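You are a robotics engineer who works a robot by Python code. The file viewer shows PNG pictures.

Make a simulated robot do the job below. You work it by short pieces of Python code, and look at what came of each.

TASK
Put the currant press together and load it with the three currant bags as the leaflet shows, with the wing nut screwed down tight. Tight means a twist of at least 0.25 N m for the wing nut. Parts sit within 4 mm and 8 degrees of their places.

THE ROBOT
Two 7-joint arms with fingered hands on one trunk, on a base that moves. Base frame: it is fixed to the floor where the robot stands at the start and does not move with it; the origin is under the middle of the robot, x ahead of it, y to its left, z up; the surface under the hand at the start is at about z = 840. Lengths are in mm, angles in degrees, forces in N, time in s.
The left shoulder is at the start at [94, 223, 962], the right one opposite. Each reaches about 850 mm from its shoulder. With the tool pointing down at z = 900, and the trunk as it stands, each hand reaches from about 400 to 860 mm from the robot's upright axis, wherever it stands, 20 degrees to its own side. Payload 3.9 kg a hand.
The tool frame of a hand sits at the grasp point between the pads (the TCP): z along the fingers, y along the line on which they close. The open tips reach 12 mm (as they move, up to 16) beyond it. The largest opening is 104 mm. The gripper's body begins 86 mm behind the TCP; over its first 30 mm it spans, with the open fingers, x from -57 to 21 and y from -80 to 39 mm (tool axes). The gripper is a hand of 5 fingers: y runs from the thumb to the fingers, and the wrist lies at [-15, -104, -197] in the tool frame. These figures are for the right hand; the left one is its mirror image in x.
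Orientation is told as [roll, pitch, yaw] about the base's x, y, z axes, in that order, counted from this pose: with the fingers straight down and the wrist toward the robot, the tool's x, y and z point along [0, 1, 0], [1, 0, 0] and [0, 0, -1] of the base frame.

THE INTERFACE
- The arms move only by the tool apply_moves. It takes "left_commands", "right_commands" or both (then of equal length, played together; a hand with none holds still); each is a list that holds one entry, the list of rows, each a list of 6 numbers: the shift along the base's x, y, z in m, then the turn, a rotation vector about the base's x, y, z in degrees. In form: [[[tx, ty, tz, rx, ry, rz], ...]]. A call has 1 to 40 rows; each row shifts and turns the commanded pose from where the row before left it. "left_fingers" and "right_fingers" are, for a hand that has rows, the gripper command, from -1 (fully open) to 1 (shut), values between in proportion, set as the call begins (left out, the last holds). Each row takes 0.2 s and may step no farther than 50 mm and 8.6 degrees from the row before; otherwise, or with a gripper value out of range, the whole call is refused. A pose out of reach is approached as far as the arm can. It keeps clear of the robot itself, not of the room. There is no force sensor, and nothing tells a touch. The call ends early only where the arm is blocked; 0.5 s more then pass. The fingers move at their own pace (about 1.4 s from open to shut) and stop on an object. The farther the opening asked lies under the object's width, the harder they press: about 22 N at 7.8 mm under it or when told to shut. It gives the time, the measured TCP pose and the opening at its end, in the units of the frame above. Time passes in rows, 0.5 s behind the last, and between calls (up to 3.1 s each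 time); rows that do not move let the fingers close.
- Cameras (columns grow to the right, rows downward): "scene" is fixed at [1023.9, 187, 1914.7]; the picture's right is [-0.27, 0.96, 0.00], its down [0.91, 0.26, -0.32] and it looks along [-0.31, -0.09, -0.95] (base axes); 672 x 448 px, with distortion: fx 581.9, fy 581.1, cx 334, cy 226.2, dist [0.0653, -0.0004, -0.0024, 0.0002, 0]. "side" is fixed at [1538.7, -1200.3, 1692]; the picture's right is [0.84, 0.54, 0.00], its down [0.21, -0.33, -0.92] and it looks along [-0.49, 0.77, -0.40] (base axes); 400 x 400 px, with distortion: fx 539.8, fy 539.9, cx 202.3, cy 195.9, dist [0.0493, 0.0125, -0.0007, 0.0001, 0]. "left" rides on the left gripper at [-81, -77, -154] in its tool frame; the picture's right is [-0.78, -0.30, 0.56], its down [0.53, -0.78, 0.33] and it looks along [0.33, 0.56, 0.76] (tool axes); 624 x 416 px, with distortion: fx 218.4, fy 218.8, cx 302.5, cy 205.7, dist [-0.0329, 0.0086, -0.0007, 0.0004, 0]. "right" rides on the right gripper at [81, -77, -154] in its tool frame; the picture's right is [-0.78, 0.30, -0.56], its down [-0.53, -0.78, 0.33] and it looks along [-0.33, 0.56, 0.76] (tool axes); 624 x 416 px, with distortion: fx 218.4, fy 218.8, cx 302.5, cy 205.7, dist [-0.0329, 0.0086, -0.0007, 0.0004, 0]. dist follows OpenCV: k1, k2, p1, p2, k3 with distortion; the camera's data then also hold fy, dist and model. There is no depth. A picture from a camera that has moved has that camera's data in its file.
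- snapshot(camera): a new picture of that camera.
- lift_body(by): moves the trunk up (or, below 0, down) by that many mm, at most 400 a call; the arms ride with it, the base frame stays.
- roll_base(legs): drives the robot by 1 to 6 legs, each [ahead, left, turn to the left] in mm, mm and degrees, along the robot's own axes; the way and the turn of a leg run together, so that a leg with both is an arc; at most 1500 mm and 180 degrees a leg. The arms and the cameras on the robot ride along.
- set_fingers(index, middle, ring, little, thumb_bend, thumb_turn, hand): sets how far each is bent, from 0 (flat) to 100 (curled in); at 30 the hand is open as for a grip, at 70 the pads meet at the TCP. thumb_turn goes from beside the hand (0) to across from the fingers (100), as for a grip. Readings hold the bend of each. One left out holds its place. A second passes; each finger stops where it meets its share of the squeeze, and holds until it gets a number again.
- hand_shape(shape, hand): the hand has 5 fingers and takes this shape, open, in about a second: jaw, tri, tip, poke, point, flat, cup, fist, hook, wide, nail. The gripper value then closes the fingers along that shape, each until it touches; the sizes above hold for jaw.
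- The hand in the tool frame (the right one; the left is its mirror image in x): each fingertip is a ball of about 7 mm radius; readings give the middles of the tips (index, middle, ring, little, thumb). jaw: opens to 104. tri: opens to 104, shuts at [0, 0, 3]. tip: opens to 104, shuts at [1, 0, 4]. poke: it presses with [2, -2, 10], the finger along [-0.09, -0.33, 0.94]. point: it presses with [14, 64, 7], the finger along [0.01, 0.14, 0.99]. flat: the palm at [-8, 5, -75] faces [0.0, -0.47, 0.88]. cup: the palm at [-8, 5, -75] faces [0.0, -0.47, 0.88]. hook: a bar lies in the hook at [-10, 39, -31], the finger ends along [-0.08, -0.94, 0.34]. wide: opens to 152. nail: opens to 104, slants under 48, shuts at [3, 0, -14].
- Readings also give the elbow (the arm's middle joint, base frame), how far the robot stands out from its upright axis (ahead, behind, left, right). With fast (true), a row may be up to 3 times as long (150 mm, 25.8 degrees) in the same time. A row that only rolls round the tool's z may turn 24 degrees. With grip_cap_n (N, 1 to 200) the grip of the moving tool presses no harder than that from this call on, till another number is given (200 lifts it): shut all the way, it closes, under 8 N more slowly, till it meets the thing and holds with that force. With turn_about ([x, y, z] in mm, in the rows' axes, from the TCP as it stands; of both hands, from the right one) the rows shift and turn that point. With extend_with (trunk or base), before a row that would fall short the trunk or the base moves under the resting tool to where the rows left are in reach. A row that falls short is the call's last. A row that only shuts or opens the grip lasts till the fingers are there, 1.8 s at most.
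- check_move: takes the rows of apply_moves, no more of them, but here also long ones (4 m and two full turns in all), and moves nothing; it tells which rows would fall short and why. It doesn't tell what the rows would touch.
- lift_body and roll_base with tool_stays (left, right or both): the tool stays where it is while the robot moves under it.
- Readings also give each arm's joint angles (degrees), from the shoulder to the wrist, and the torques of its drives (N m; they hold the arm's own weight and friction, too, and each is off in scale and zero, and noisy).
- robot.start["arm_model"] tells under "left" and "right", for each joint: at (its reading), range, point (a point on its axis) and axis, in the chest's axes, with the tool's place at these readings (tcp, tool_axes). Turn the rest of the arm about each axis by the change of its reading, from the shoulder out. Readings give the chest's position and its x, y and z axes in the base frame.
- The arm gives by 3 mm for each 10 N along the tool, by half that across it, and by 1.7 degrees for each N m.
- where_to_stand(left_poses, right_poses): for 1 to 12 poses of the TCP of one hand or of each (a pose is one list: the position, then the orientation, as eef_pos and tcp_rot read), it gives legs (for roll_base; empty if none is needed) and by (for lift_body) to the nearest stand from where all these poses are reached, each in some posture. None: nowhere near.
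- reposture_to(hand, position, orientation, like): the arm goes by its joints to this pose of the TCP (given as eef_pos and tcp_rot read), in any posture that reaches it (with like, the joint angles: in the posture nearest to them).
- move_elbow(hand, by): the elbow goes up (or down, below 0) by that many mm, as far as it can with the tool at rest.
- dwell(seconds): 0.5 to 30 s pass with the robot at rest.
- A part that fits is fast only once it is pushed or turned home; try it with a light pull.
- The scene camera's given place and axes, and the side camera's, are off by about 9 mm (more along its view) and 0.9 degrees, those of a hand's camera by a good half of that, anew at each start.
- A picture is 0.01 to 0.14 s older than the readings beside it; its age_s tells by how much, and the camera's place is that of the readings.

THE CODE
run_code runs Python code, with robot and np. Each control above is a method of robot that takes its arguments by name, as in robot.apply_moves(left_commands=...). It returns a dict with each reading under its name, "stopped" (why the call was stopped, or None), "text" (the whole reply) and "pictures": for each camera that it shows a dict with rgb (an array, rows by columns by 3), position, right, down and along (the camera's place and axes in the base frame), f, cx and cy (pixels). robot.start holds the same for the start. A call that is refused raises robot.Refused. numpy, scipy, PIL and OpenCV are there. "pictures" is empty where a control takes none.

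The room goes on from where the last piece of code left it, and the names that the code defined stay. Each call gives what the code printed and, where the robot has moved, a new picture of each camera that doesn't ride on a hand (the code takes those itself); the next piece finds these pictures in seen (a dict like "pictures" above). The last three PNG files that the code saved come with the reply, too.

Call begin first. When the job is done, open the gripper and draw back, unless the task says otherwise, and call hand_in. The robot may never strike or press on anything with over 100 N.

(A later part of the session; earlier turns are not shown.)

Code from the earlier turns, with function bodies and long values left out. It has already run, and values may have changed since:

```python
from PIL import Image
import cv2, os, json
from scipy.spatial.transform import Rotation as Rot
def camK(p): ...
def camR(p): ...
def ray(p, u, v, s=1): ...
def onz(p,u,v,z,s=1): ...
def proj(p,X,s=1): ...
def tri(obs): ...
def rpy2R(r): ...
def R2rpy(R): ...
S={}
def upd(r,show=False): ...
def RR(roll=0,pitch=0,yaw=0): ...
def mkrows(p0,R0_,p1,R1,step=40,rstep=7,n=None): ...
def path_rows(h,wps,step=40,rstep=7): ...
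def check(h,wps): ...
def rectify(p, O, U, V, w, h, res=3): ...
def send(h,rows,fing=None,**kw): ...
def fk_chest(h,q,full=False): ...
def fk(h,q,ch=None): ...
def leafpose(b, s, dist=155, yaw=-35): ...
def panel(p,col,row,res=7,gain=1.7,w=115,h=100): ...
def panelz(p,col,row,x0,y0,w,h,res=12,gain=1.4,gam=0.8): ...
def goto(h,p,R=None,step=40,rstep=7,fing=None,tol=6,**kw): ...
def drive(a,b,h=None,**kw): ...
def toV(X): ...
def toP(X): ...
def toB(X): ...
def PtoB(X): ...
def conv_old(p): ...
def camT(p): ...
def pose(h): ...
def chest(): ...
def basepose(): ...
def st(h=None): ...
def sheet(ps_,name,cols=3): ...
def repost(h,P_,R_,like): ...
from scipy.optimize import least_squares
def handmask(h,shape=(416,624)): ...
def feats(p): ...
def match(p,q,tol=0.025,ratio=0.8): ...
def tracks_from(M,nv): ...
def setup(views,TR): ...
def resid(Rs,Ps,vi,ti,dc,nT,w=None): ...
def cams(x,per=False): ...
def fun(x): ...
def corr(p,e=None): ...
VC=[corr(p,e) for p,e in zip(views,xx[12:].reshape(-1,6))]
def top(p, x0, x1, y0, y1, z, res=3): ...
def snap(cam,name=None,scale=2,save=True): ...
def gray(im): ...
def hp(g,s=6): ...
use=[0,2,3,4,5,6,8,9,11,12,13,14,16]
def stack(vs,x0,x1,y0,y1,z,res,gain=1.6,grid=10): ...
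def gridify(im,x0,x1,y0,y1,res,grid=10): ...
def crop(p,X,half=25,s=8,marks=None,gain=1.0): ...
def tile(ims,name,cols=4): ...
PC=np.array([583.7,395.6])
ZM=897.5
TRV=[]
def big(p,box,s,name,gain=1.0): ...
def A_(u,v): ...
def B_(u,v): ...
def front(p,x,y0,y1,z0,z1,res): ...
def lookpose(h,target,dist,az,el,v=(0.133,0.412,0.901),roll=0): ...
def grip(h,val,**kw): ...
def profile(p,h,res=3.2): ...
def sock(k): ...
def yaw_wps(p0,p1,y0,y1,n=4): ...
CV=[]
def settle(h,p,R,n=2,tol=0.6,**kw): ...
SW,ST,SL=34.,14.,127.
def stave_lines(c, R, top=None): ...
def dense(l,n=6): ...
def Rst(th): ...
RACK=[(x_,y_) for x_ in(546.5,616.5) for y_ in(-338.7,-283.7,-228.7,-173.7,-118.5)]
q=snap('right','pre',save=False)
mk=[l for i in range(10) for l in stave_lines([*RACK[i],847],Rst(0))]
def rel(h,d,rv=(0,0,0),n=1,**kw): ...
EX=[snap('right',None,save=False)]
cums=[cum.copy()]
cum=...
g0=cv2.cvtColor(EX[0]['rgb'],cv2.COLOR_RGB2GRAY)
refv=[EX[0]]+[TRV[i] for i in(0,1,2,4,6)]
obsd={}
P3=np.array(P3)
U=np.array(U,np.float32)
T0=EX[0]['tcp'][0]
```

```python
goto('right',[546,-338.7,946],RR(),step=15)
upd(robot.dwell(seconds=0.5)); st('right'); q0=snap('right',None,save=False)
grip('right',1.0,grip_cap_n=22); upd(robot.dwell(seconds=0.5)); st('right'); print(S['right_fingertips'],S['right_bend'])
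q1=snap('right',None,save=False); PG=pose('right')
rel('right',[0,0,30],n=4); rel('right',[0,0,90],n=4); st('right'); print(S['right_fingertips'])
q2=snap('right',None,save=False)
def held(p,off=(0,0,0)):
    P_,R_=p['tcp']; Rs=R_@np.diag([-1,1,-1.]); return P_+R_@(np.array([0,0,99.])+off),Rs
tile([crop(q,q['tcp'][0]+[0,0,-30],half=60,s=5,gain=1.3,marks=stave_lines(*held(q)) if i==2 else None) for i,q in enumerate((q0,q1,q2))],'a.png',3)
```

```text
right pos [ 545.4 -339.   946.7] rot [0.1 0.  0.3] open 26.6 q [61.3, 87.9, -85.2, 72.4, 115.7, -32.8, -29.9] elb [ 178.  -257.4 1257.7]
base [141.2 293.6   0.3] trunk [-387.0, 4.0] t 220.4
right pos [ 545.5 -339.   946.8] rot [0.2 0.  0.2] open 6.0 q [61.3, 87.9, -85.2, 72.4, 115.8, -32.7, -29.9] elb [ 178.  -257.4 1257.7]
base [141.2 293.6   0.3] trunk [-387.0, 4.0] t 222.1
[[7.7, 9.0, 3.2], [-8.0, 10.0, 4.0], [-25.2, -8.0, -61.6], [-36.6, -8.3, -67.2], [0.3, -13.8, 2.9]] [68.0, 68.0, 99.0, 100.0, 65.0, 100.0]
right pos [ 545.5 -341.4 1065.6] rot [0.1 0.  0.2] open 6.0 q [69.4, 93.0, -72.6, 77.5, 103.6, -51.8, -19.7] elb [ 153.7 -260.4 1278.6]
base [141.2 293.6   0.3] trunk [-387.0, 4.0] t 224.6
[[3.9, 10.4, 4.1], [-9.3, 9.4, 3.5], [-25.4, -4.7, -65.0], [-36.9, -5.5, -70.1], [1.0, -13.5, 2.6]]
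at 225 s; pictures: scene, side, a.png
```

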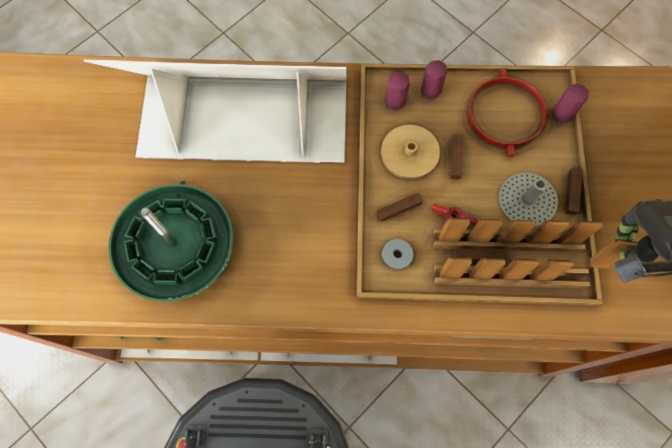

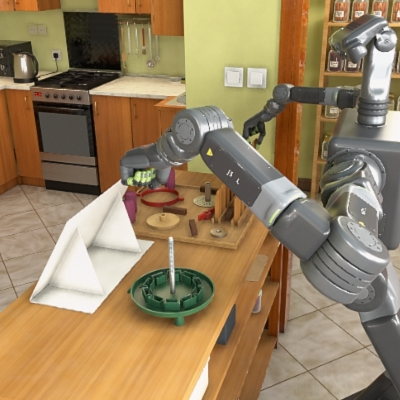

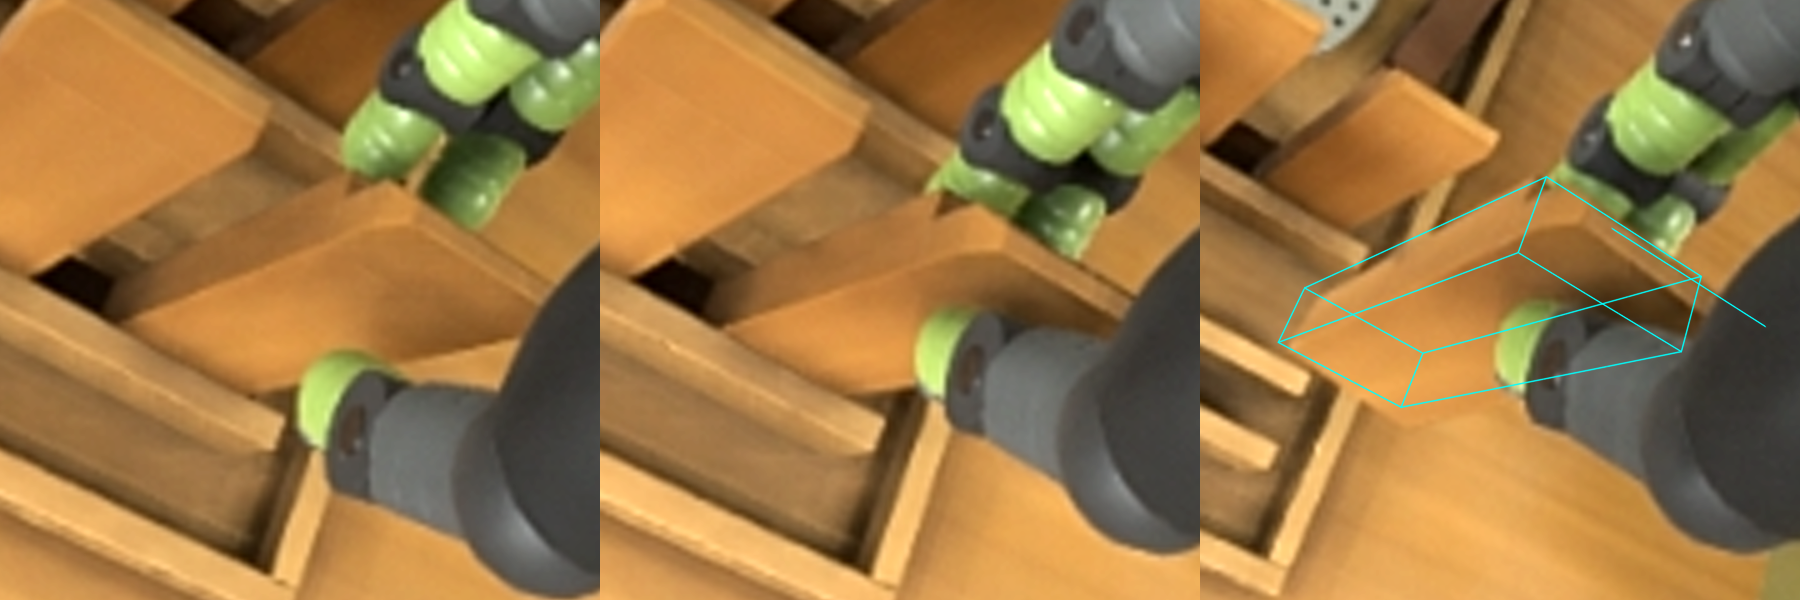

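```python
L6,R6=VC[17],VC[18]
for a,b in[((715,360),(190,178)),((1131,87),(561,424)),((817,502),(114,390)),((1180,324),(447,556)),((795,340),(286,279)),((869,466),(205,422)),((1010,200),(481,405)),((1081,361),(396,522))]:
    print(tri([(L6,*a,2),(R6,*b,2)]))
def handpts(h):
    # spheres (x,y,z,r) in the right hand's tool frame
    s=[(0,-20,-5,12),(0,-30,-40,14),(0,-30,-75,16),(8,20,0,12),(-9,20,0,12),(8,38,-32,13),(-9,40,-32,13),(-28,20,-38,12),(-44,15,-42,12),(-28,-5,-45,12),(-42,-5,-48,12),
       (8,28,-78,16),(-15,28,-80,16),(-42,22,-80,16),(0,-5,-98,22),(-32,-5,-98,24),(-15,-40,-118,30),(-15,-62,-140,36),(-15,-104,-197,55),(81,-77,-165,28),(45,-85,-175,15)]
    s=np.array(s,float)
    if h=='left': s[:,0]*=-1
    return s
def segd(P,a,b):
    a,b=np.array(a,float),np.array(b,float); t=np.clip(((P-a)@(b-a))/((b-a)@(b-a)),0,1); return np.linalg.norm(P-a-t[:,None]*(b-a),axis=1)
def cyl(P,c,r,z): 
    dr=np.hypot(P[:,0]-c[0],P[:,1]-c[1])-r; dz=P[:,2]-z; return np.where((dr>0)&(dz>0),np.hypot(dr,dz),np.maximum(dr,dz))
def box(P,lo,hi):
    d=np.maximum(np.array(lo)-P,P-np.array(hi)); return np.linalg.norm(np.maximum(d,0),axis=1)+np.minimum(d.max(1),0)
ENV={'table':lambda P:box(P,[435,-600,0],[1005,830,842]),'dish':lambda P:cyl(P,PC,114,898),'spindle':lambda P:cyl(P,PC,8,1042),
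     'leaflet':lambda P:np.min([segd(P,[815+t*155,85,1112-t*270],[815+t*155,512,1112-t*270]) for t in np.linspace(0,1,16)],axis=0),
     'supports':lambda P:np.min([segd(P,[770,y_,842],[880,y_,1010]) for y_ in(160,430)],axis=0),'wall':lambda P:box(P,[425,-800,0],[890,-590,2500]),
     'racks':lambda P:box(P,[538,-357,840],[625,-100,975])}
def clear(h,wps,skip=(),lim=12,start=None,quiet=False):
    p,R=start or pose(h); s=handpts(h); out={}
    for w in wps:
        p1=np.array(w[0],float); R1=w[1] if w[1] is not None else R
        rv=Rot.from_matrix(R1@R.T).as_rotvec()
        for t in np.linspace(0,1,12):
            Pw=p+(p1-p)*t+s[:,:3]@(Rot.from_rotvec(rv*t).as_matrix()@R).T
            for k,f in ENV.items():
                if k in skip: continue
                out[k]=min(out.get(k,1e9),float((f(Pw)-s[:,3]).min()))
        p,R=p1,R1
    bad={k:round(v) for k,v in out.items() if v<lim}
    if bad and not quiet: print('CLOSE',h,bad)
    return not bad
def go(h,wps,skip=(),lim=12,step=40,rstep=7,fing=None,**kw):
    if not clear(h,wps,skip,lim): raise Exception('clearance')
    r=send(h,path_rows(h,wps,step,rstep),fing,**kw)
    p1,R1=pose(h); R=[w[1] for w in wps if w[1] is not None]; e=p1-np.array(wps[-1][0])
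    er=np.degrees(Rot.from_matrix(R1@R[-1].T).magnitude()) if R else 0
    if np.linalg.norm(e)>8 or er>3: print('SHORT',h,e,round(er,1),S[h+'_joint angles']); raise Exception('short')
    return r
c,th=sock(0)
go('right',[([546,-338,1160],RR()),([*c,1160],RR(0,0,th)),([*c,1020],RR(0,0,th))])
Pl,Rl=lookpose('left',[*c,940],290,-60,25); print(Pl,R2rpy(Rl))
go('left',[(Pl+[-40,100,120],Rl),(Pl,Rl)])
upd(robot.dwell(seconds=0.5)); st(); print(S['right_fingertips'])
qr=snap('right',None,save=False); ql=snap('left','obs',save=True)
def sock_lines(k,pc=None):
    c,th=sock(k); c=c if pc is None else c+pc; R=Rst(th)
    return [dense([np.array([*c,ZM])+R@np.array([x,y,0]) for x,y in[(-19.3,-9.4),(19.3,-9.4),(19.3,9.4),(-19.3,9.4),(-19.3,-9.4)]])]
mk=stave_lines(*held(qr))+sock_lines(0)
tile([crop(q,[*c,955],half=60,s=7,gain=1.3,marks=mk) for q in(qr,ql)],'a.png',2)
```

```text
(array([ 810.1,  501.3, 1105.5]), [1.1, 1.1])
(array([ 818.9,   81.9, 1102.6]), [1.6, 1.6])
(array([768.2, 500.3, 846.7]), [0.3, 0.3])
(array([773.3,  85.2, 845.2]), [1.0, 1.0])
(array([ 839.4,  414.4, 1047.6]), [0.5, 0.5])
(array([788.6, 419.1, 841.3]), [0.5, 0.5])
(array([ 840.6,  168.5, 1049.8]), [1.8, 1.8])
(array([784.2, 168. , 846.8]), [0.3, 0.3])
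[683.1 551.1 994.6] [  0.  -40.2 -51.6]
left pos [682.5 552.3 993.6] rot [  0.3 -40.1 -51.9] open 96.0 q [34.4, 55.8, -42.0, 82.1, 139.1, -37.0, -82.8] elb [ 269.5  778.8 1116.9]
right pos [ 654.2  398.7 1021.4] rot [ 0.  -0.1  1.1] open 5.2 q [80.4, 1.1, -87.2, 80.8, 43.6, -83.7, 80.2] elb [ 472.2   82.3 1220. ]
base [141.2 293.6   0.3] trunk [-387.0, 4.0] t 234.6
[[8.5, 8.0, 4.4], [-9.0, 8.3, 3.8], [-25.4, -4.7, -65.0], [-36.9, -5.5, -70.1], [-0.2, -13.7, 3.3]]
at 235 s; pictures: scene, side, obs.png, a.png
```

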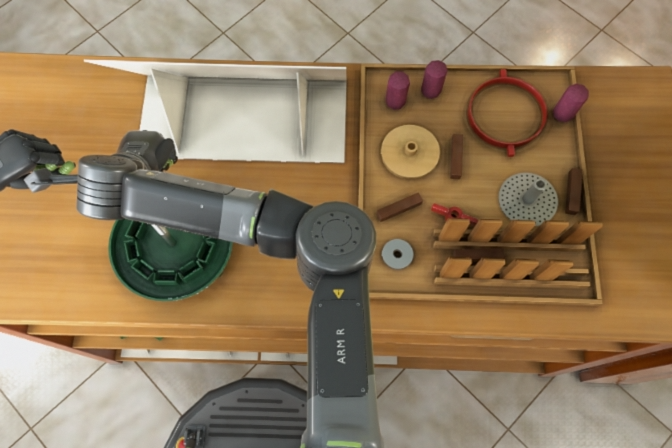

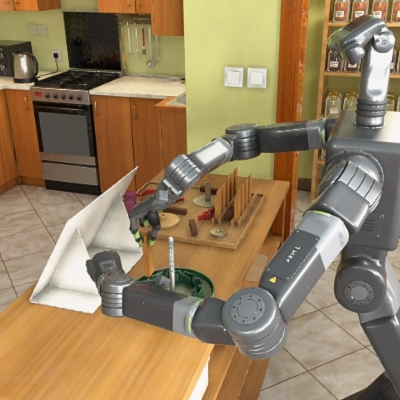

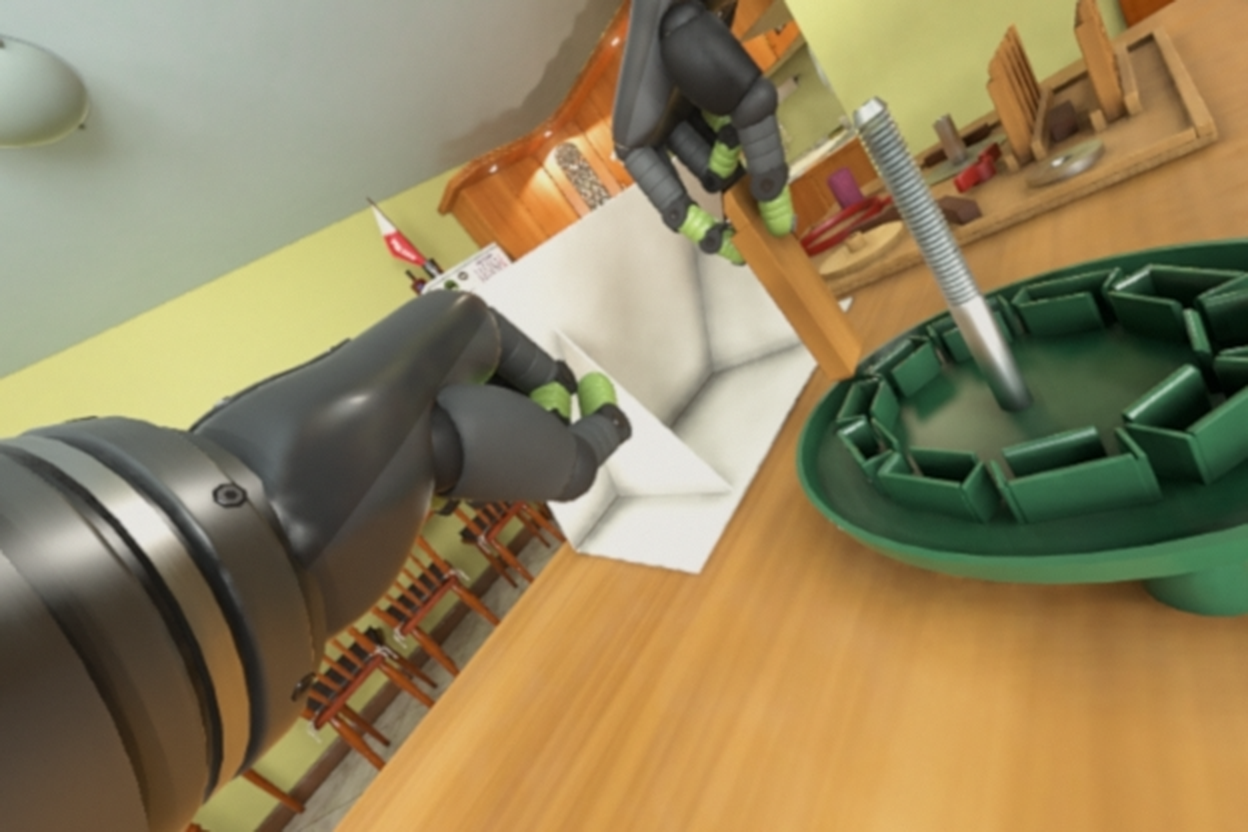

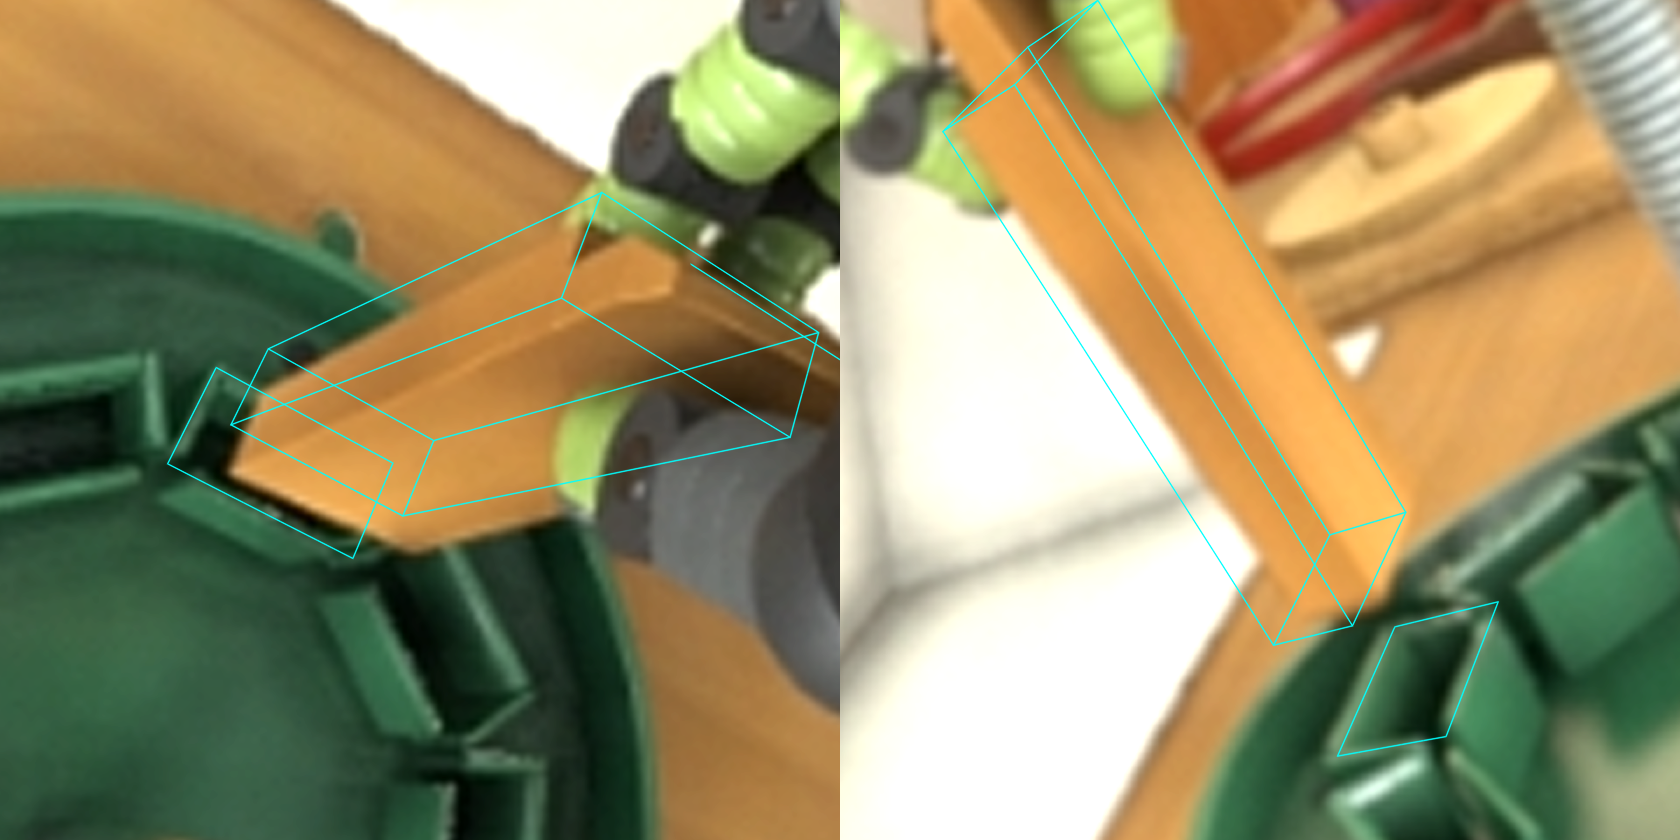

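```python
def uncrop(p,X,half,s,u,v):
    uv=proj(p,X); u0,v0=int(round(uv[0]))-half,int(round(uv[1]))-half
    return np.array([u0+(u-(s-1)/2)/s,v0+(v-(s-1)/2)/s])
Xc=[*c,955]
# stave frame: x=width (clockwise), y=outward, z=up ; CCW side is -x
pts=[(qr,(-1,-1,0),(228,476)),(qr,(1,-1,0),(415,553)),(qr,(-1,1,0),(260,392)),(qr,(-1,1,1),(578,226)),(ql,(-1,1,0),(1305-840,628)),(ql,(-1,-1,0),(1385-840,605)),(ql,(-1,1,1),(950-840,92))]
c0,Rs0=held(qr)
def f(x):
    R=Rs0@Rot.from_rotvec(np.radians(x[3:6])).as_matrix(); cc=c0+Rs0@x[:3]
    return np.concatenate([proj(q,cc+R@(np.array(m)*[17,x[6]/2,x[7]]))-uncrop(q,Xc,60,7,*uv) for q,m,uv in pts])
s=least_squares(f,[0,0,0,0,0,0,12,105]); print(s.x,s.fun)
upd(robot.dwell(seconds=5)); print(S['right_opening'],S['right_fingertips'])
qr2=snap('right',None,save=False); ql2=snap('left',None,save=False)
x=s.x; R=Rs0@Rot.from_rotvec(np.radians(x[3:6])).as_matrix(); cc=c0+Rs0@x[:3]; ST=x[6]; SL=x[7]+22
mk=stave_lines(cc,R)
tile([crop(q,[*c,975],half=60,s=7,gain=1.3,marks=mk) for q in(qr,ql,qr2,ql2)],'a.png',2)
```

```text
[  2.4  -5.8   1.7   0.4  -2.9   2.5  14.1 108.8] [ 0.1 -1.1 -0.7 -0.5  0.5 -0.6 -0.  -0.5  0.7 -0.5  1.2 -0.4  0.6 -0.2]
4.6 [[9.2, 6.4, 3.4], [-7.8, 9.9, 3.8], [-25.4, -4.7, -65.0], [-36.9, -5.5, -70.1], [-0.2, -13.7, 3.3]]
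at 240 s; pictures: scene, side, a.png
```

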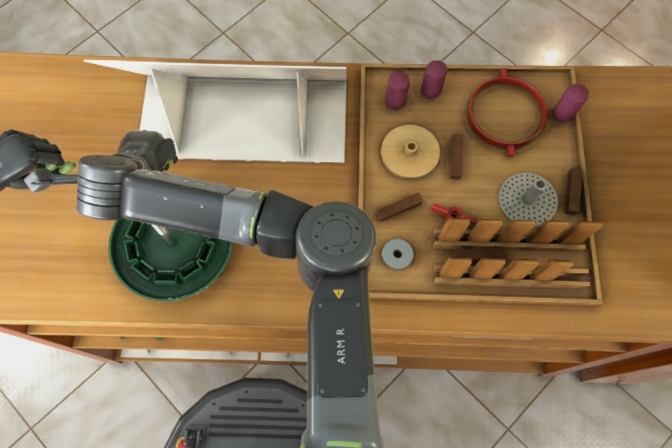

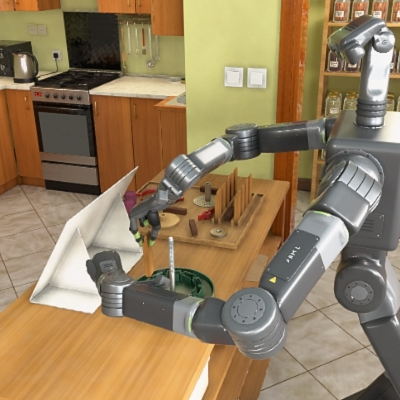

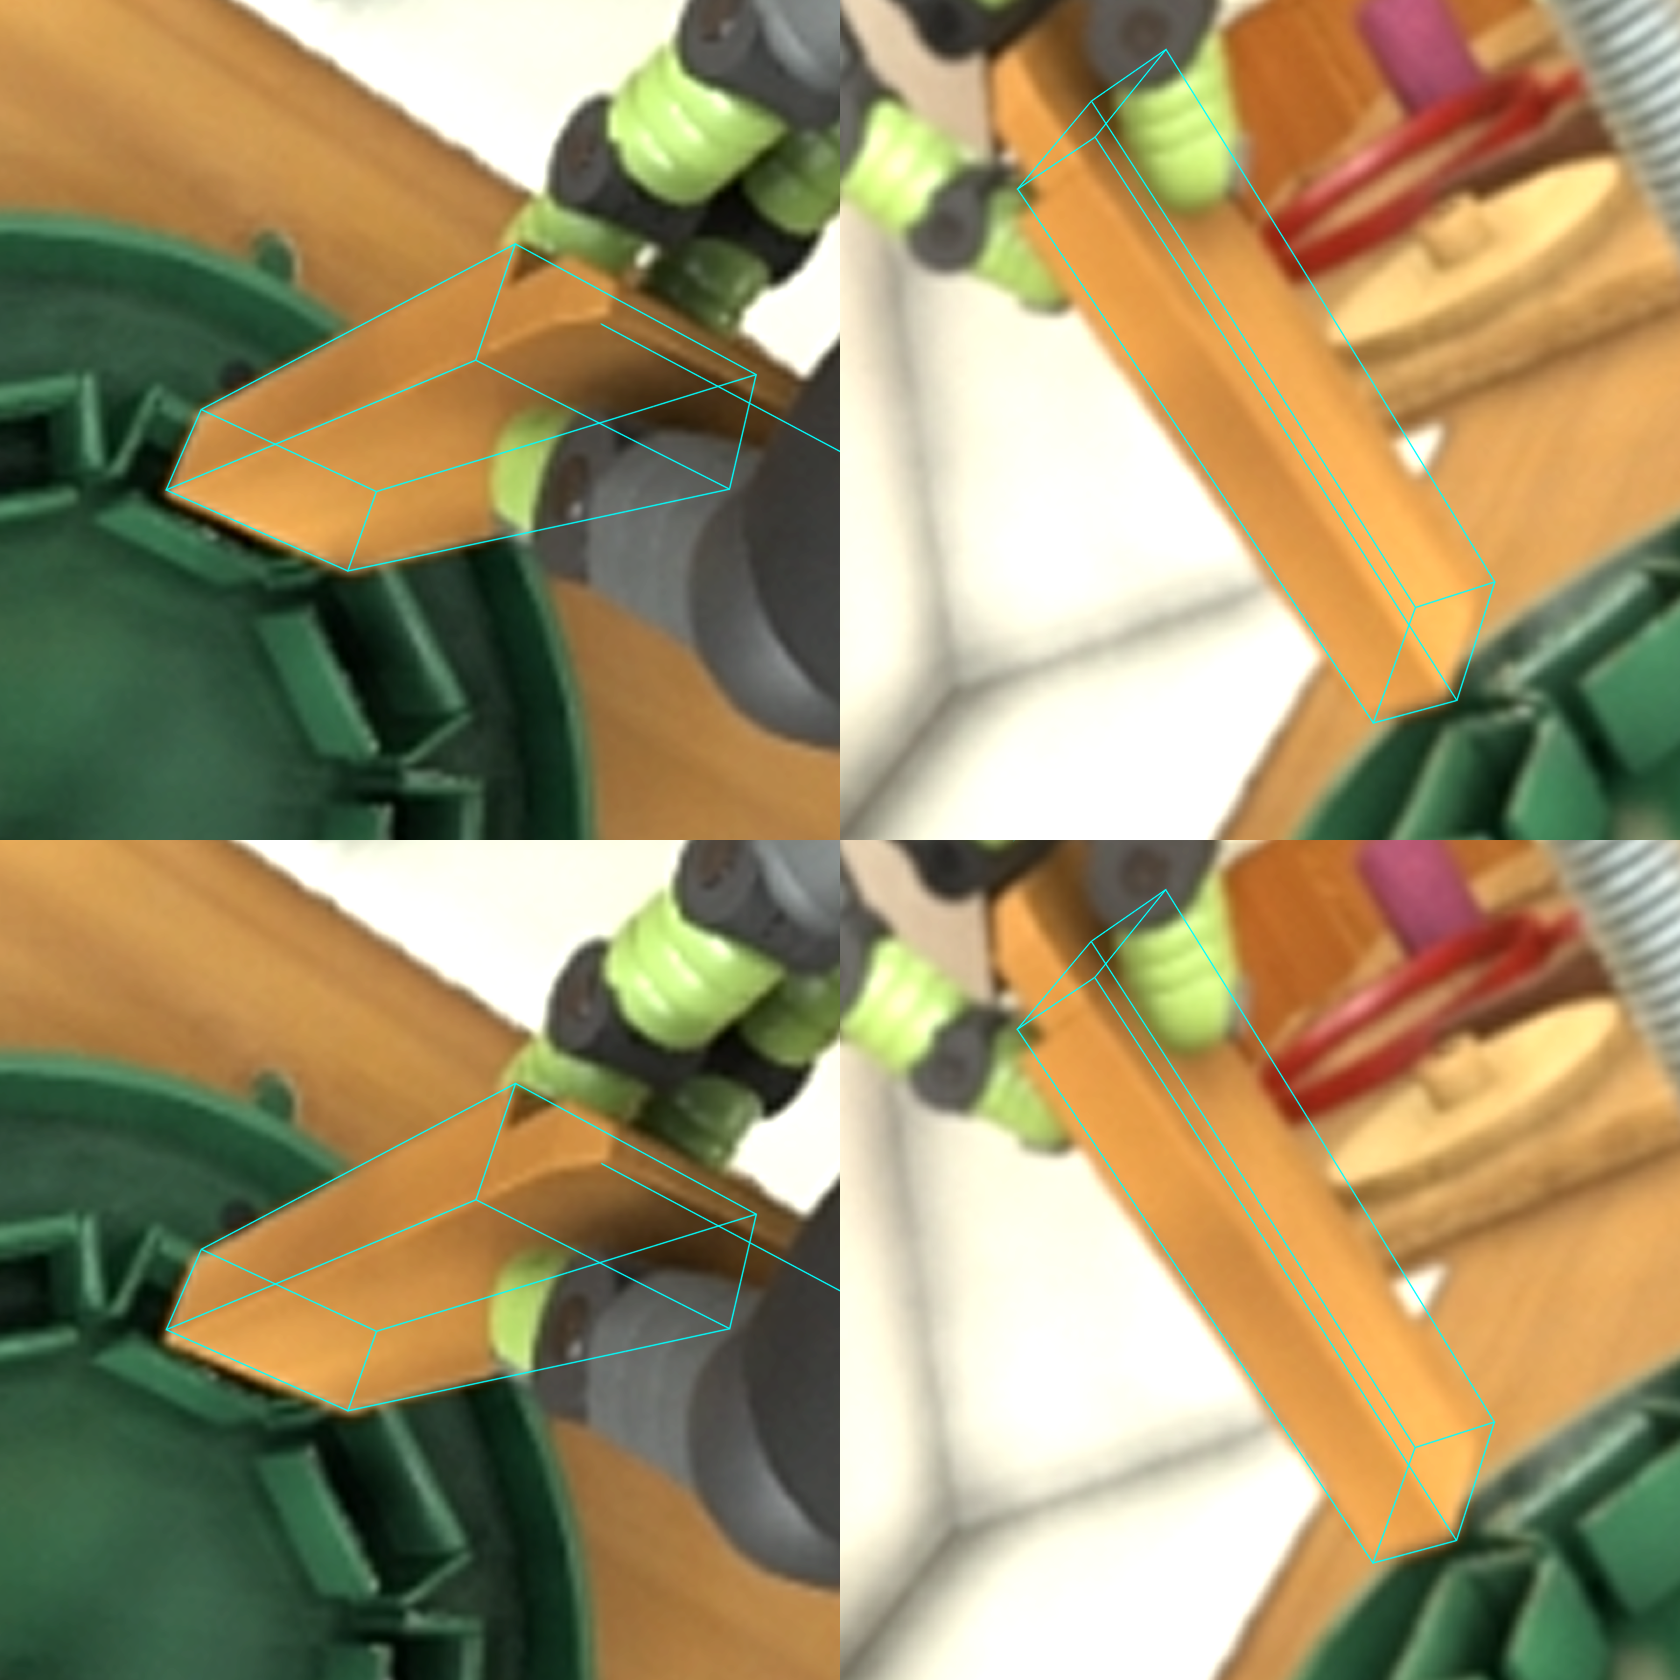

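```python
from scipy.ndimage import map_coordinates
def samp(img,uv): return np.stack([map_coordinates(img[...,c],[uv[...,1],uv[...,0]],order=1,mode='nearest') for c in range(3)],-1)
def is_wood(c):
    r,g,b=c[...,0],c[...,1],c[...,2]; return (r>1.2*g)&(g>1.15*b)&(r>45)&(r<2.3*g)
def box_edges(w,t,L,top=False):
    E=[]; n={'x':np.array([1,0,0.]),'y':np.array([0,1,0.]),'z':np.array([0,0,1.])}
    for sx in(-1,1):
        for sy in(-1,1): E.append(([sx*w,sy*t,0],[sx*w,sy*t,L],sx*n['x'],sy*n['y']))
    for z_,sz in([(0,-1),(L,1)] if top else [(0,-1)]):
        for s in(-1,1):
            E.append(([-w,s*t,z_],[w,s*t,z_],s*n['y'],sz*n['z'])); E.append(([s*w,-t,z_],[s*w,t,z_],s*n['x'],sz*n['z']))
    return E
def edge_meas(p,E,c,R,rad,inside=is_wood,step=3.0,crease=True,thr=5):
    img=p['rgb'].astype(float); out=[]; cen=None
    for a,b,n1,n2 in E:
        a,b=np.array(a,float),np.array(b,float); m=c+R@((a+b)/2); v=p['position']-m; v/=np.linalg.norm(v)
        f1,f2=(R@n1)@v,(R@n2)@v
        if max(f1,f2)<0.03: continue
        sil=min(f1,f2)<0.0
        if not sil and (not crease or min(f1,f2)<0.12): continue
        L=np.linalg.norm(b-a); N=max(2,int(L/step)); ts=np.linspace(1.5/L,1-1.5/L,N); Pm=a+ts[:,None]*(b-a); Pw=c+Pm@R.T
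        uv=proj(p,Pw); tg=proj(p,Pw+R@(b-a)/L)-uv; tg/=np.linalg.norm(tg,axis=1,keepdims=True); nr=np.c_[-tg[:,1],tg[:,0]]
        o=proj(p,Pw+R@(n1+n2)*0.5)-uv
        if sil: nr*=np.sign((o*nr).sum(1))[:,None]
        ss=np.arange(-rad-2.5,rad+2.51,0.25)
        prof=np.mean([samp(img,uv[:,None]+ss[None,:,None]*nr[:,None]+k*tg[:,None]) for k in(-1,0,1)],0)
        g=np.linalg.norm(prof[:,6:]-prof[:,:-6],axis=2)/1.5; sg=ss[3:-3]
        for i in range(N):
            if not(2<uv[i,0]<621 and 2<uv[i,1]<413): continue
            gi=g[i]*(np.abs(sg)<=rad)
            ins=inside(prof[i,np.clip(np.arange(len(sg))+3-7,0,None)]) if inside else np.ones(len(sg),bool)
            if inside and not sil: ins&=inside(prof[i,np.clip(np.arange(len(sg))+3+7,None,len(ss)-1)])
            gi=gi*ins; j=gi.argmax()
            if gi[j]<thr or j==0 or j==len(sg)-1 or g[i,j-1]>g[i,j] or g[i,j+1]>g[i,j]: continue
            lo,hi=max(0,j-4),min(len(sg),j+5); ww=np.maximum(g[i,lo:hi]-0.6*g[i,j],0); s0=(ww*sg[lo:hi]).sum()/ww.sum()
            out.append((Pm[i],uv[i]+s0*nr[i],nr[i],min(1,gi[j]/25)*(1 if sil else 0.6)))
    return out
def fit_obj(ps_,E,c0,R0_,sig=(5,5,2,3,3,3),rads=(6,4,2.5,1.5),x0=None,**kw):
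    x=np.zeros(6) if x0 is None else np.array(x0,float); sig=np.array(sig,float)
    def P(x): return c0+R0_@x[:3],R0_@Rot.from_rotvec(np.radians(x[3:])).as_matrix()
    for rad in rads:
        Ms=[edge_meas(p,E,*P(x),rad,**kw) for p in ps_]
        D=[(p,*[np.array(z) for z in zip(*m)]) for p,m in zip(ps_,Ms) if len(m)>1]
        def f(x):
            c,R=P(x); r=np.concatenate([((proj(p,c+Pm@R.T)-uv)*nr).sum(1)*w for p,Pm,uv,nr,w in D])/(0.25*rad)
            return np.r_[np.sign(r)*np.sqrt(np.log1p(r*r)),x/sig]
        s=least_squares(f,x); x=s.x
    return (*P(x),x,[len(m) for m in Ms])
TPL=np.median(np.array([hp(gray(top(VC[i],480,690,290,500,ZM,3)),5) for i in use]),axis=0).astype(np.float32)
yy,xx_=np.mgrid[0:630,0:630]; GX=690-yy/3; GY=500-xx_/3; GR=np.hypot(GX-PC[0],GY-PC[1])
def press_shift(p,rng=4):
    im=top(p,480,690,290,500,ZM,3); f=im.astype(float)
    green=((f[...,1]>1.25*f[...,0])&(f[...,2]>0.5*f[...,1])&(f.sum(2)>0))|((f.max(2)<45)&(f.sum(2)>3))
    m=cv2.erode(cv2.morphologyEx(green.astype(np.uint8),cv2.MORPH_CLOSE,np.ones((5,5))),np.ones((9,9))).astype(np.float32)
    g=np.log(gray(im)+10); g=g-cv2.GaussianBlur(g*m,(0,0),5)/np.maximum(cv2.GaussianBlur(m,(0,0),5),1e-3)
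    m*=(GR>54)&(GR<86); n=rng*3
    T=np.maximum(TPL,0); T=T-cv2.GaussianBlur(T,(0,0),5)
    cc=cv2.matchTemplate(T,(g*m)[n:-n,n:-n].astype(np.float32),cv2.TM_CCORR)
    i,j=np.unravel_index(cc.argmax(),cc.shape)
    if min(i,j)==0 or max(i,j)==2*n: return None
    di=0.5*(cc[i-1,j]-cc[i+1,j])/(cc[i-1,j]-2*cc[i,j]+cc[i+1,j]); dj=0.5*(cc[i,j-1]-cc[i,j+1])/(cc[i,j-1]-2*cc[i,j]+cc[i,j+1])
    return np.array([(i+di-n)/3,(j+dj-n)/3])   # where the press appears minus the template
print([np.round(press_shift(p),1).tolist() for p in CV+[qr,qr2,ql,ql2,VC[0],VC[9]]])
SL=127.
for ST in(12.,13.,14.):
    for pair in((qr,ql),(qr2,ql2),(qr2,)):
        cc,R,x,n=fit_obj(pair,box_edges(17,ST/2,100),*held(qr),x0=[1,-5,0,0,0,0]); print(ST,x,n)
ST=13.
cc,R,x,n=fit_obj((qr2,ql2),box_edges(17,ST/2,100),*held(qr),x0=[1,-5,0,0,0,0])
tile([crop(q,[*c,975],half=60,s=7,gain=1.3,marks=stave_lines(cc,R)) for q in(qr2,ql2)],'a.png',2)
```

```text
[[-1.4, -0.9], [0.4, -1.5], [-0.1, 1.0], [2.2, -0.3], [-1.6, -0.5], [-1.6, -0.5], [-0.0, 1.2], [0.0, 1.3], [0.3, 0.2], [-0.0, 0.0]]
12.0 [ 2.  -6.4  1.  -4.   0.3 -1.9] [69, 86]
12.0 [ 1.9 -6.9  0.7 -4.2  0.5 -0.3] [66, 85]
12.0 [ 0.4 -8.5  3.1  0.6 -3.6  4. ] [93]
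13.0 [ 2.3 -6.2  0.9 -4.   0.6 -0.1] [84, 86]
13.0 [ 2.  -6.8  0.8 -4.3  0.7  1.7] [84, 89]
13.0 [ 1.3 -7.8  2.4 -0.5 -2.6  4.1] [94]
14.0 [ 2.5 -5.8  0.5 -3.9  0.9  1.1] [92, 93]
14.0 [ 2.2 -6.5  0.5 -4.3  1.1  3.2] [91, 94]
14.0 [ 2.2 -6.9  0.7 -1.5 -1.6  4. ] [94]
at 240 s; pictures: a.png
```

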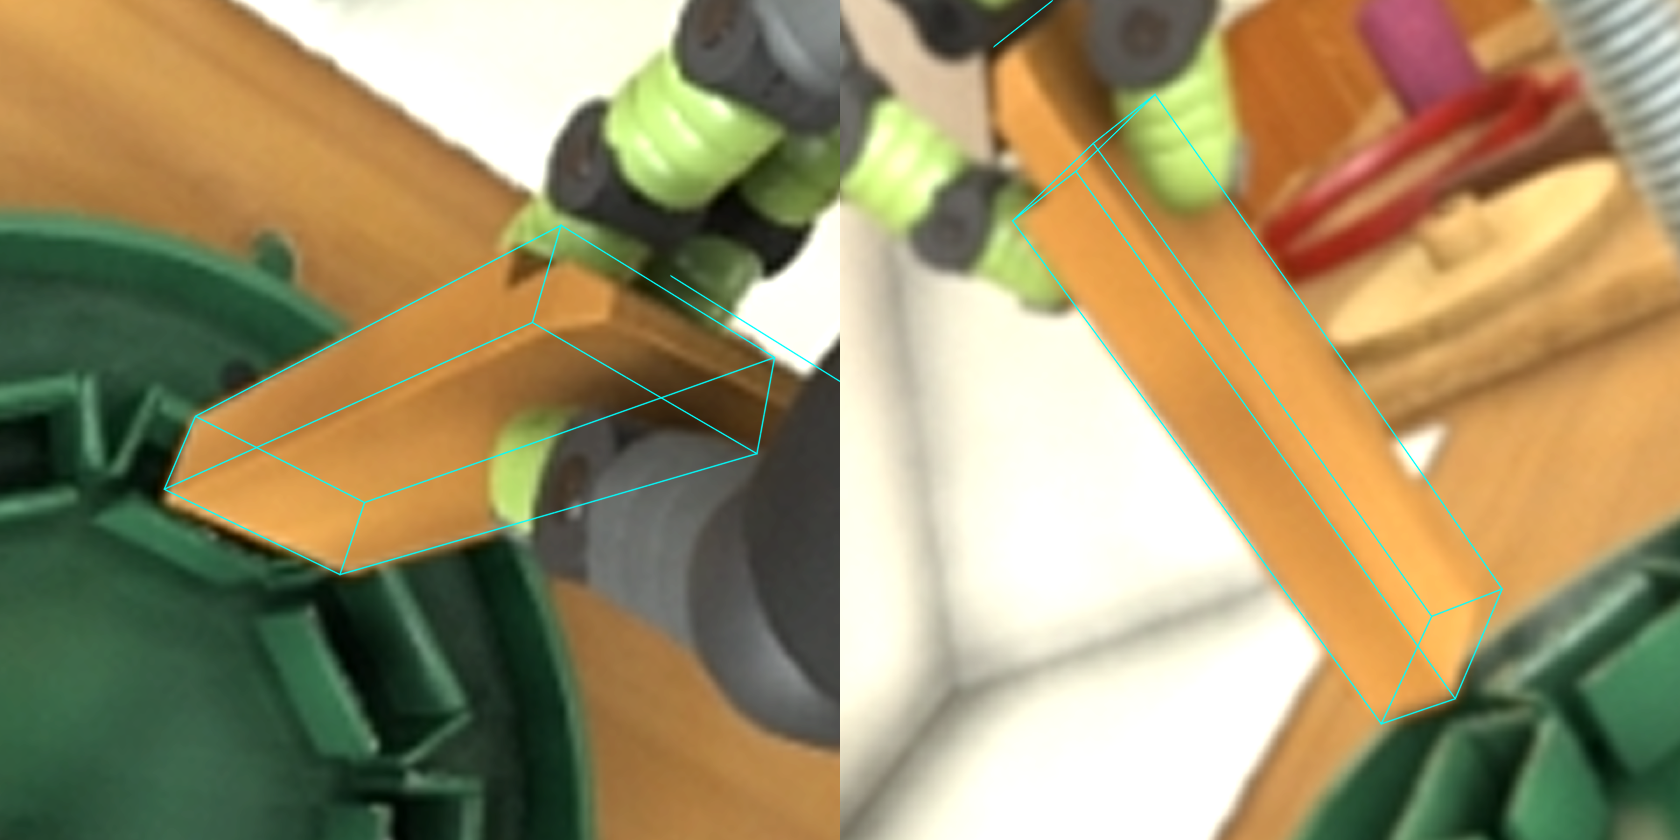

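```python
def aligned(p,verbose=False):
    s=press_shift(p)
    if s is None: print('no press match'); return p
    q=dict(p); d=np.array([-s[0],-s[1],0]); q['position']=p['position']+d; q['tcp']=(p['tcp'][0]+d,p['tcp'][1]); q['shift']=s
    return q
ar,al=aligned(qr2),aligned(ql2)
for ST in(12.,13.,14.):
    for pair in((ar,al),(ar,)):
        cc,R,x,n=fit_obj(pair,box_edges(17,ST/2,100),*held(ar),x0=[1,-5,0,-3,0,0]); print(ST,x,n)
ST=14.
cc,R,x,n=fit_obj((ar,al),box_edges(17,ST/2,100),*held(ar),x0=[1,-5,0,-3,0,0])
tile([crop(q,[*c,975],half=60,s=7,gain=1.3,marks=stave_lines(cc,R)) for q in(ar,al)],'a.png',2)
```

```text
12.0 [ 0.9 -8.6  2.8 -1.9 -1.9  2.6] [92, 92]
12.0 [ 0.4 -8.5  3.1  0.6 -3.6  3.9] [93]
13.0 [ 1.4 -7.9  2.8 -1.3 -2.3  4.2] [94, 98]
13.0 [ 1.3 -7.8  2.4 -0.5 -2.6  4.1] [94]
14.0 [ 1.7 -7.4  2.8 -1.1 -2.1  5.3] [94, 98]
14.0 [ 2.2 -6.9  0.7 -1.5 -1.6  4. ] [94]
at 240 s; pictures: a.png
```

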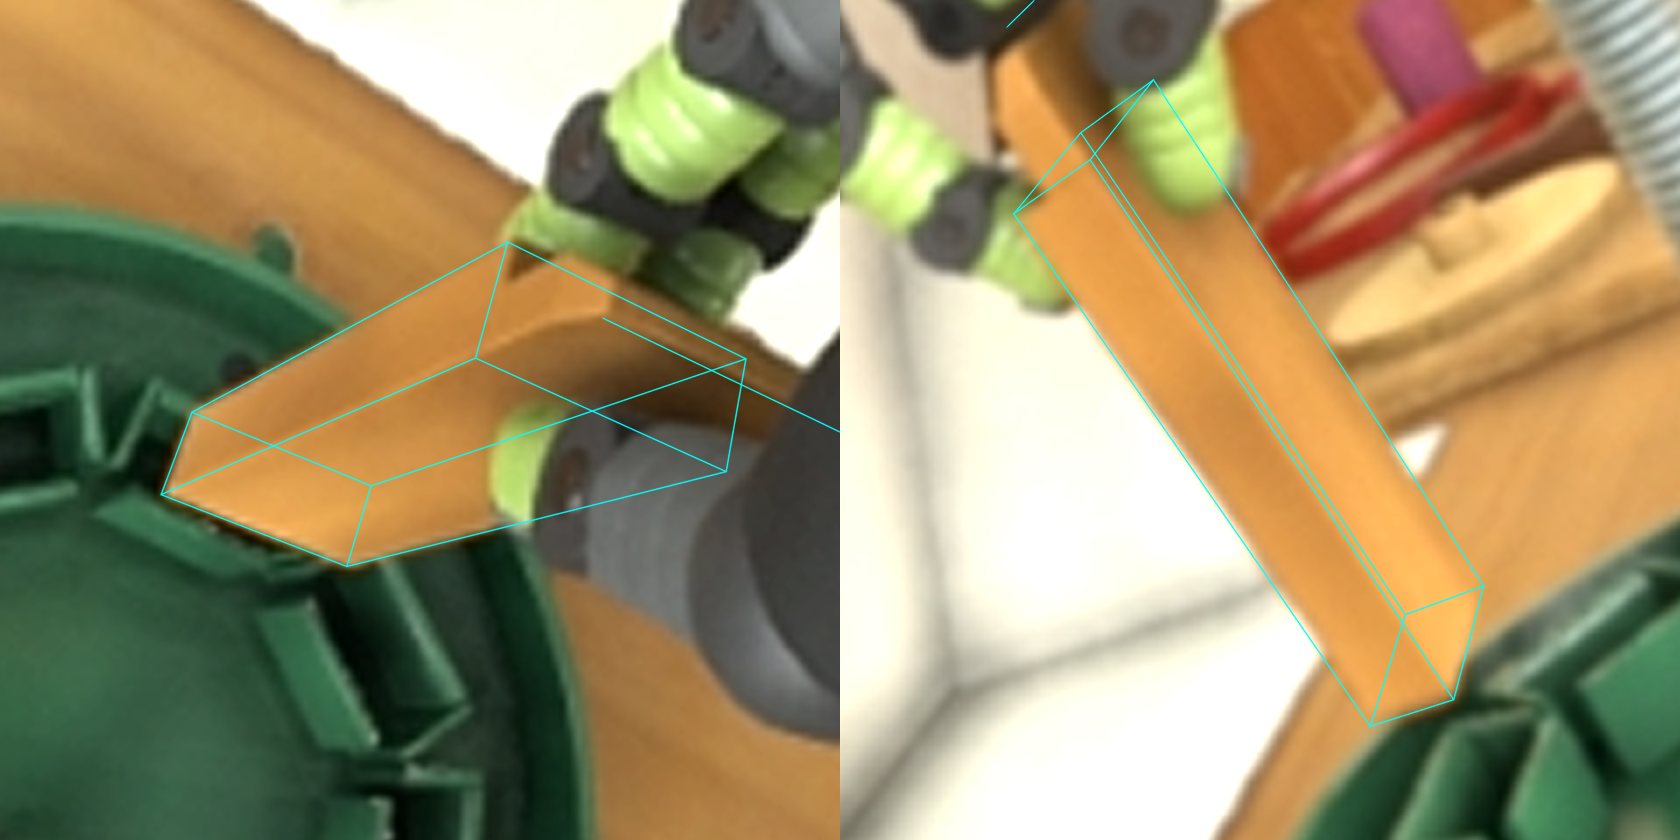

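```python
EST=box_edges(17,7,100)
def move_obj(h,p_tcp,cc,R,ct,Rt,step=10,rstep=3,**kw):
    dR=Rt@R.T; d=np.array(ct)+dR@(p_tcp-cc)-p_tcp; rv=Rot.from_matrix(dR).as_rotvec(degrees=True)
    n=int(max(1,np.ceil(np.linalg.norm(d)/step),np.ceil(np.linalg.norm(rv)/rstep)))
    return rel(h,d,rv,n=n,**kw)
def measure(k,x0,useleft=True,show=True,name='a.png'):
    a=aligned(snap('right',None,save=False)); vs=[a]
    if useleft: vs.append(aligned(snap('left',None,save=False)))
    cc,R,x,n=fit_obj(vs,EST,*held(a),x0=x0,sig=(8,8,2.5,4,4,6))
    c,th=sock(k); Rt=Rst(th); e=Rt.T@(cc-[*c,ZM]); er=Rot.from_matrix(Rt.T@R).as_rotvec(degrees=True)
    print('inhand',x,n,'| vs socket',e,er,'| shifts',[np.round(v.get('shift',[9,9]),1).tolist() for v in vs],'open',S['right_opening'])
    if show: tile([crop(q,cc+[0,0,30],half=60,s=7,gain=1.3,marks=stave_lines(cc,R)+sock_lines(k)) for q in vs],name,2)
    return a,cc,R,x,e,er
c,th=sock(0)
move_obj('right',ar['tcp'][0],cc,R,[*c,ZM+5],Rst(th))
a,cc,R,x,e,er=measure(0,x)
```

```text
inhand [ 0.9 -6.6  2.6 -2.8 -0.5  4.4] [93, 102] | vs socket [ 1.2 -0.7  4.6] [-1.7  1.9 -0.7] | shifts [[0.6, 0.6], [-0.0, 1.3]] open 4.6
at 241 s; pictures: scene, side, a.png
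```

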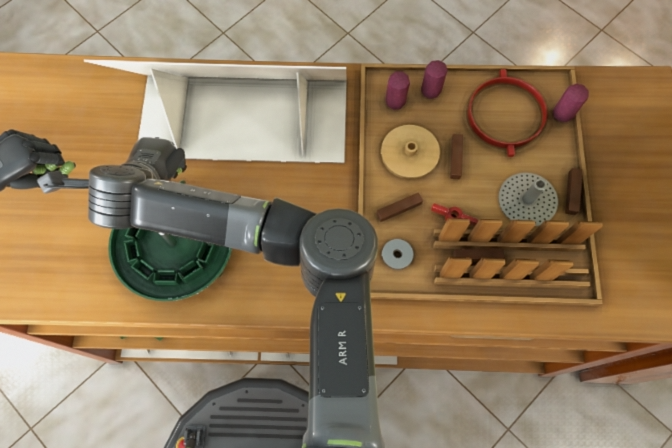

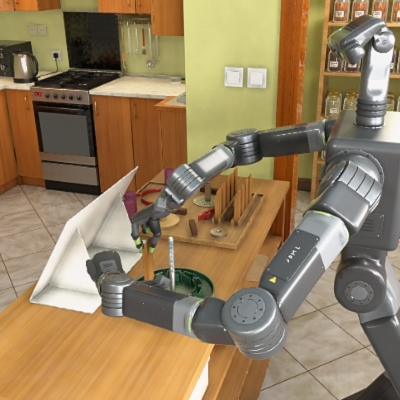

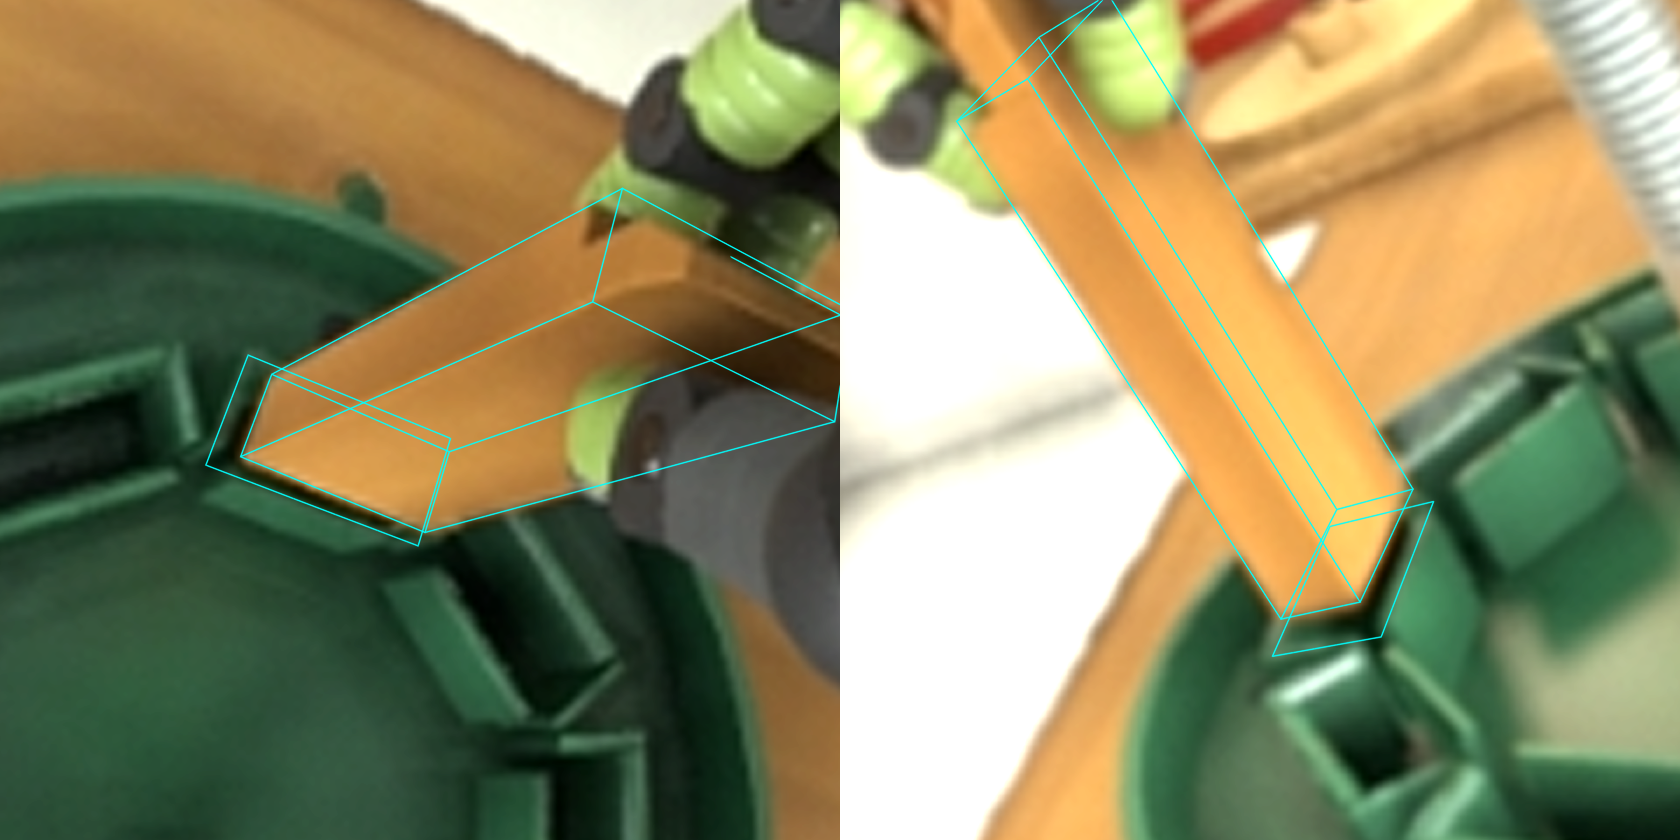

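```python
def jac(h):
    p,R,pts,axs=fk(h,S[h+'_joint angles']); return np.vstack([np.cross(axs,(p-pts)/1000).T,axs.T])
def force(h,tau0):
    dt=np.array(S[h+'_joint torques'])-tau0; J=jac(h)[:3]
    w=1/np.array([.6,.5,.35,.3,.15,.12,.08])
    return -np.linalg.lstsq(J.T*w[:,None],dt*w,rcond=None)[0]   # force on the tool
Rh=Rst(th)@Rot.from_rotvec(np.radians(er*[0.5,0.5,0])).as_matrix()
move_obj('right',a['tcp'][0],cc,R,[*c,ZM+3],Rh)
z0=pose('right')[0]; tau0=np.array(S['right_joint torques']); print(z0,tau0)
for i in range(3):
    rel('right',[0,0,-4],n=2); print(pose('right')[0]-z0,force('right',tau0),S['right_opening'])
a,cc,R,x,e,er=measure(0,x)
```

```text
[654.8 397.  997. ] [17.2 -1.5  7.2  1.  -0.9 -0.1 -0.1]
[ 0.8 -1.  -3.9] [-2.1 -0.9  2.8] 4.7
[ 0.7 -1.1 -8.2] [-0.6 -1.1  0.9] 4.7
[  1.4   0.4 -12. ] [-0.7 -1.3  1.7] 4.7
inhand [ 0.8 -7.3 10.1 -2.6 -1.3  3.5] [87, 92] | vs socket [-0.4  0.4 -1.6] [-0.6 -0.1 -1.2] | shifts [[-1.0, 1.2], [-0.1, 1.3]] open 4.7
at 243 s; pictures: scene, side, a.png
```

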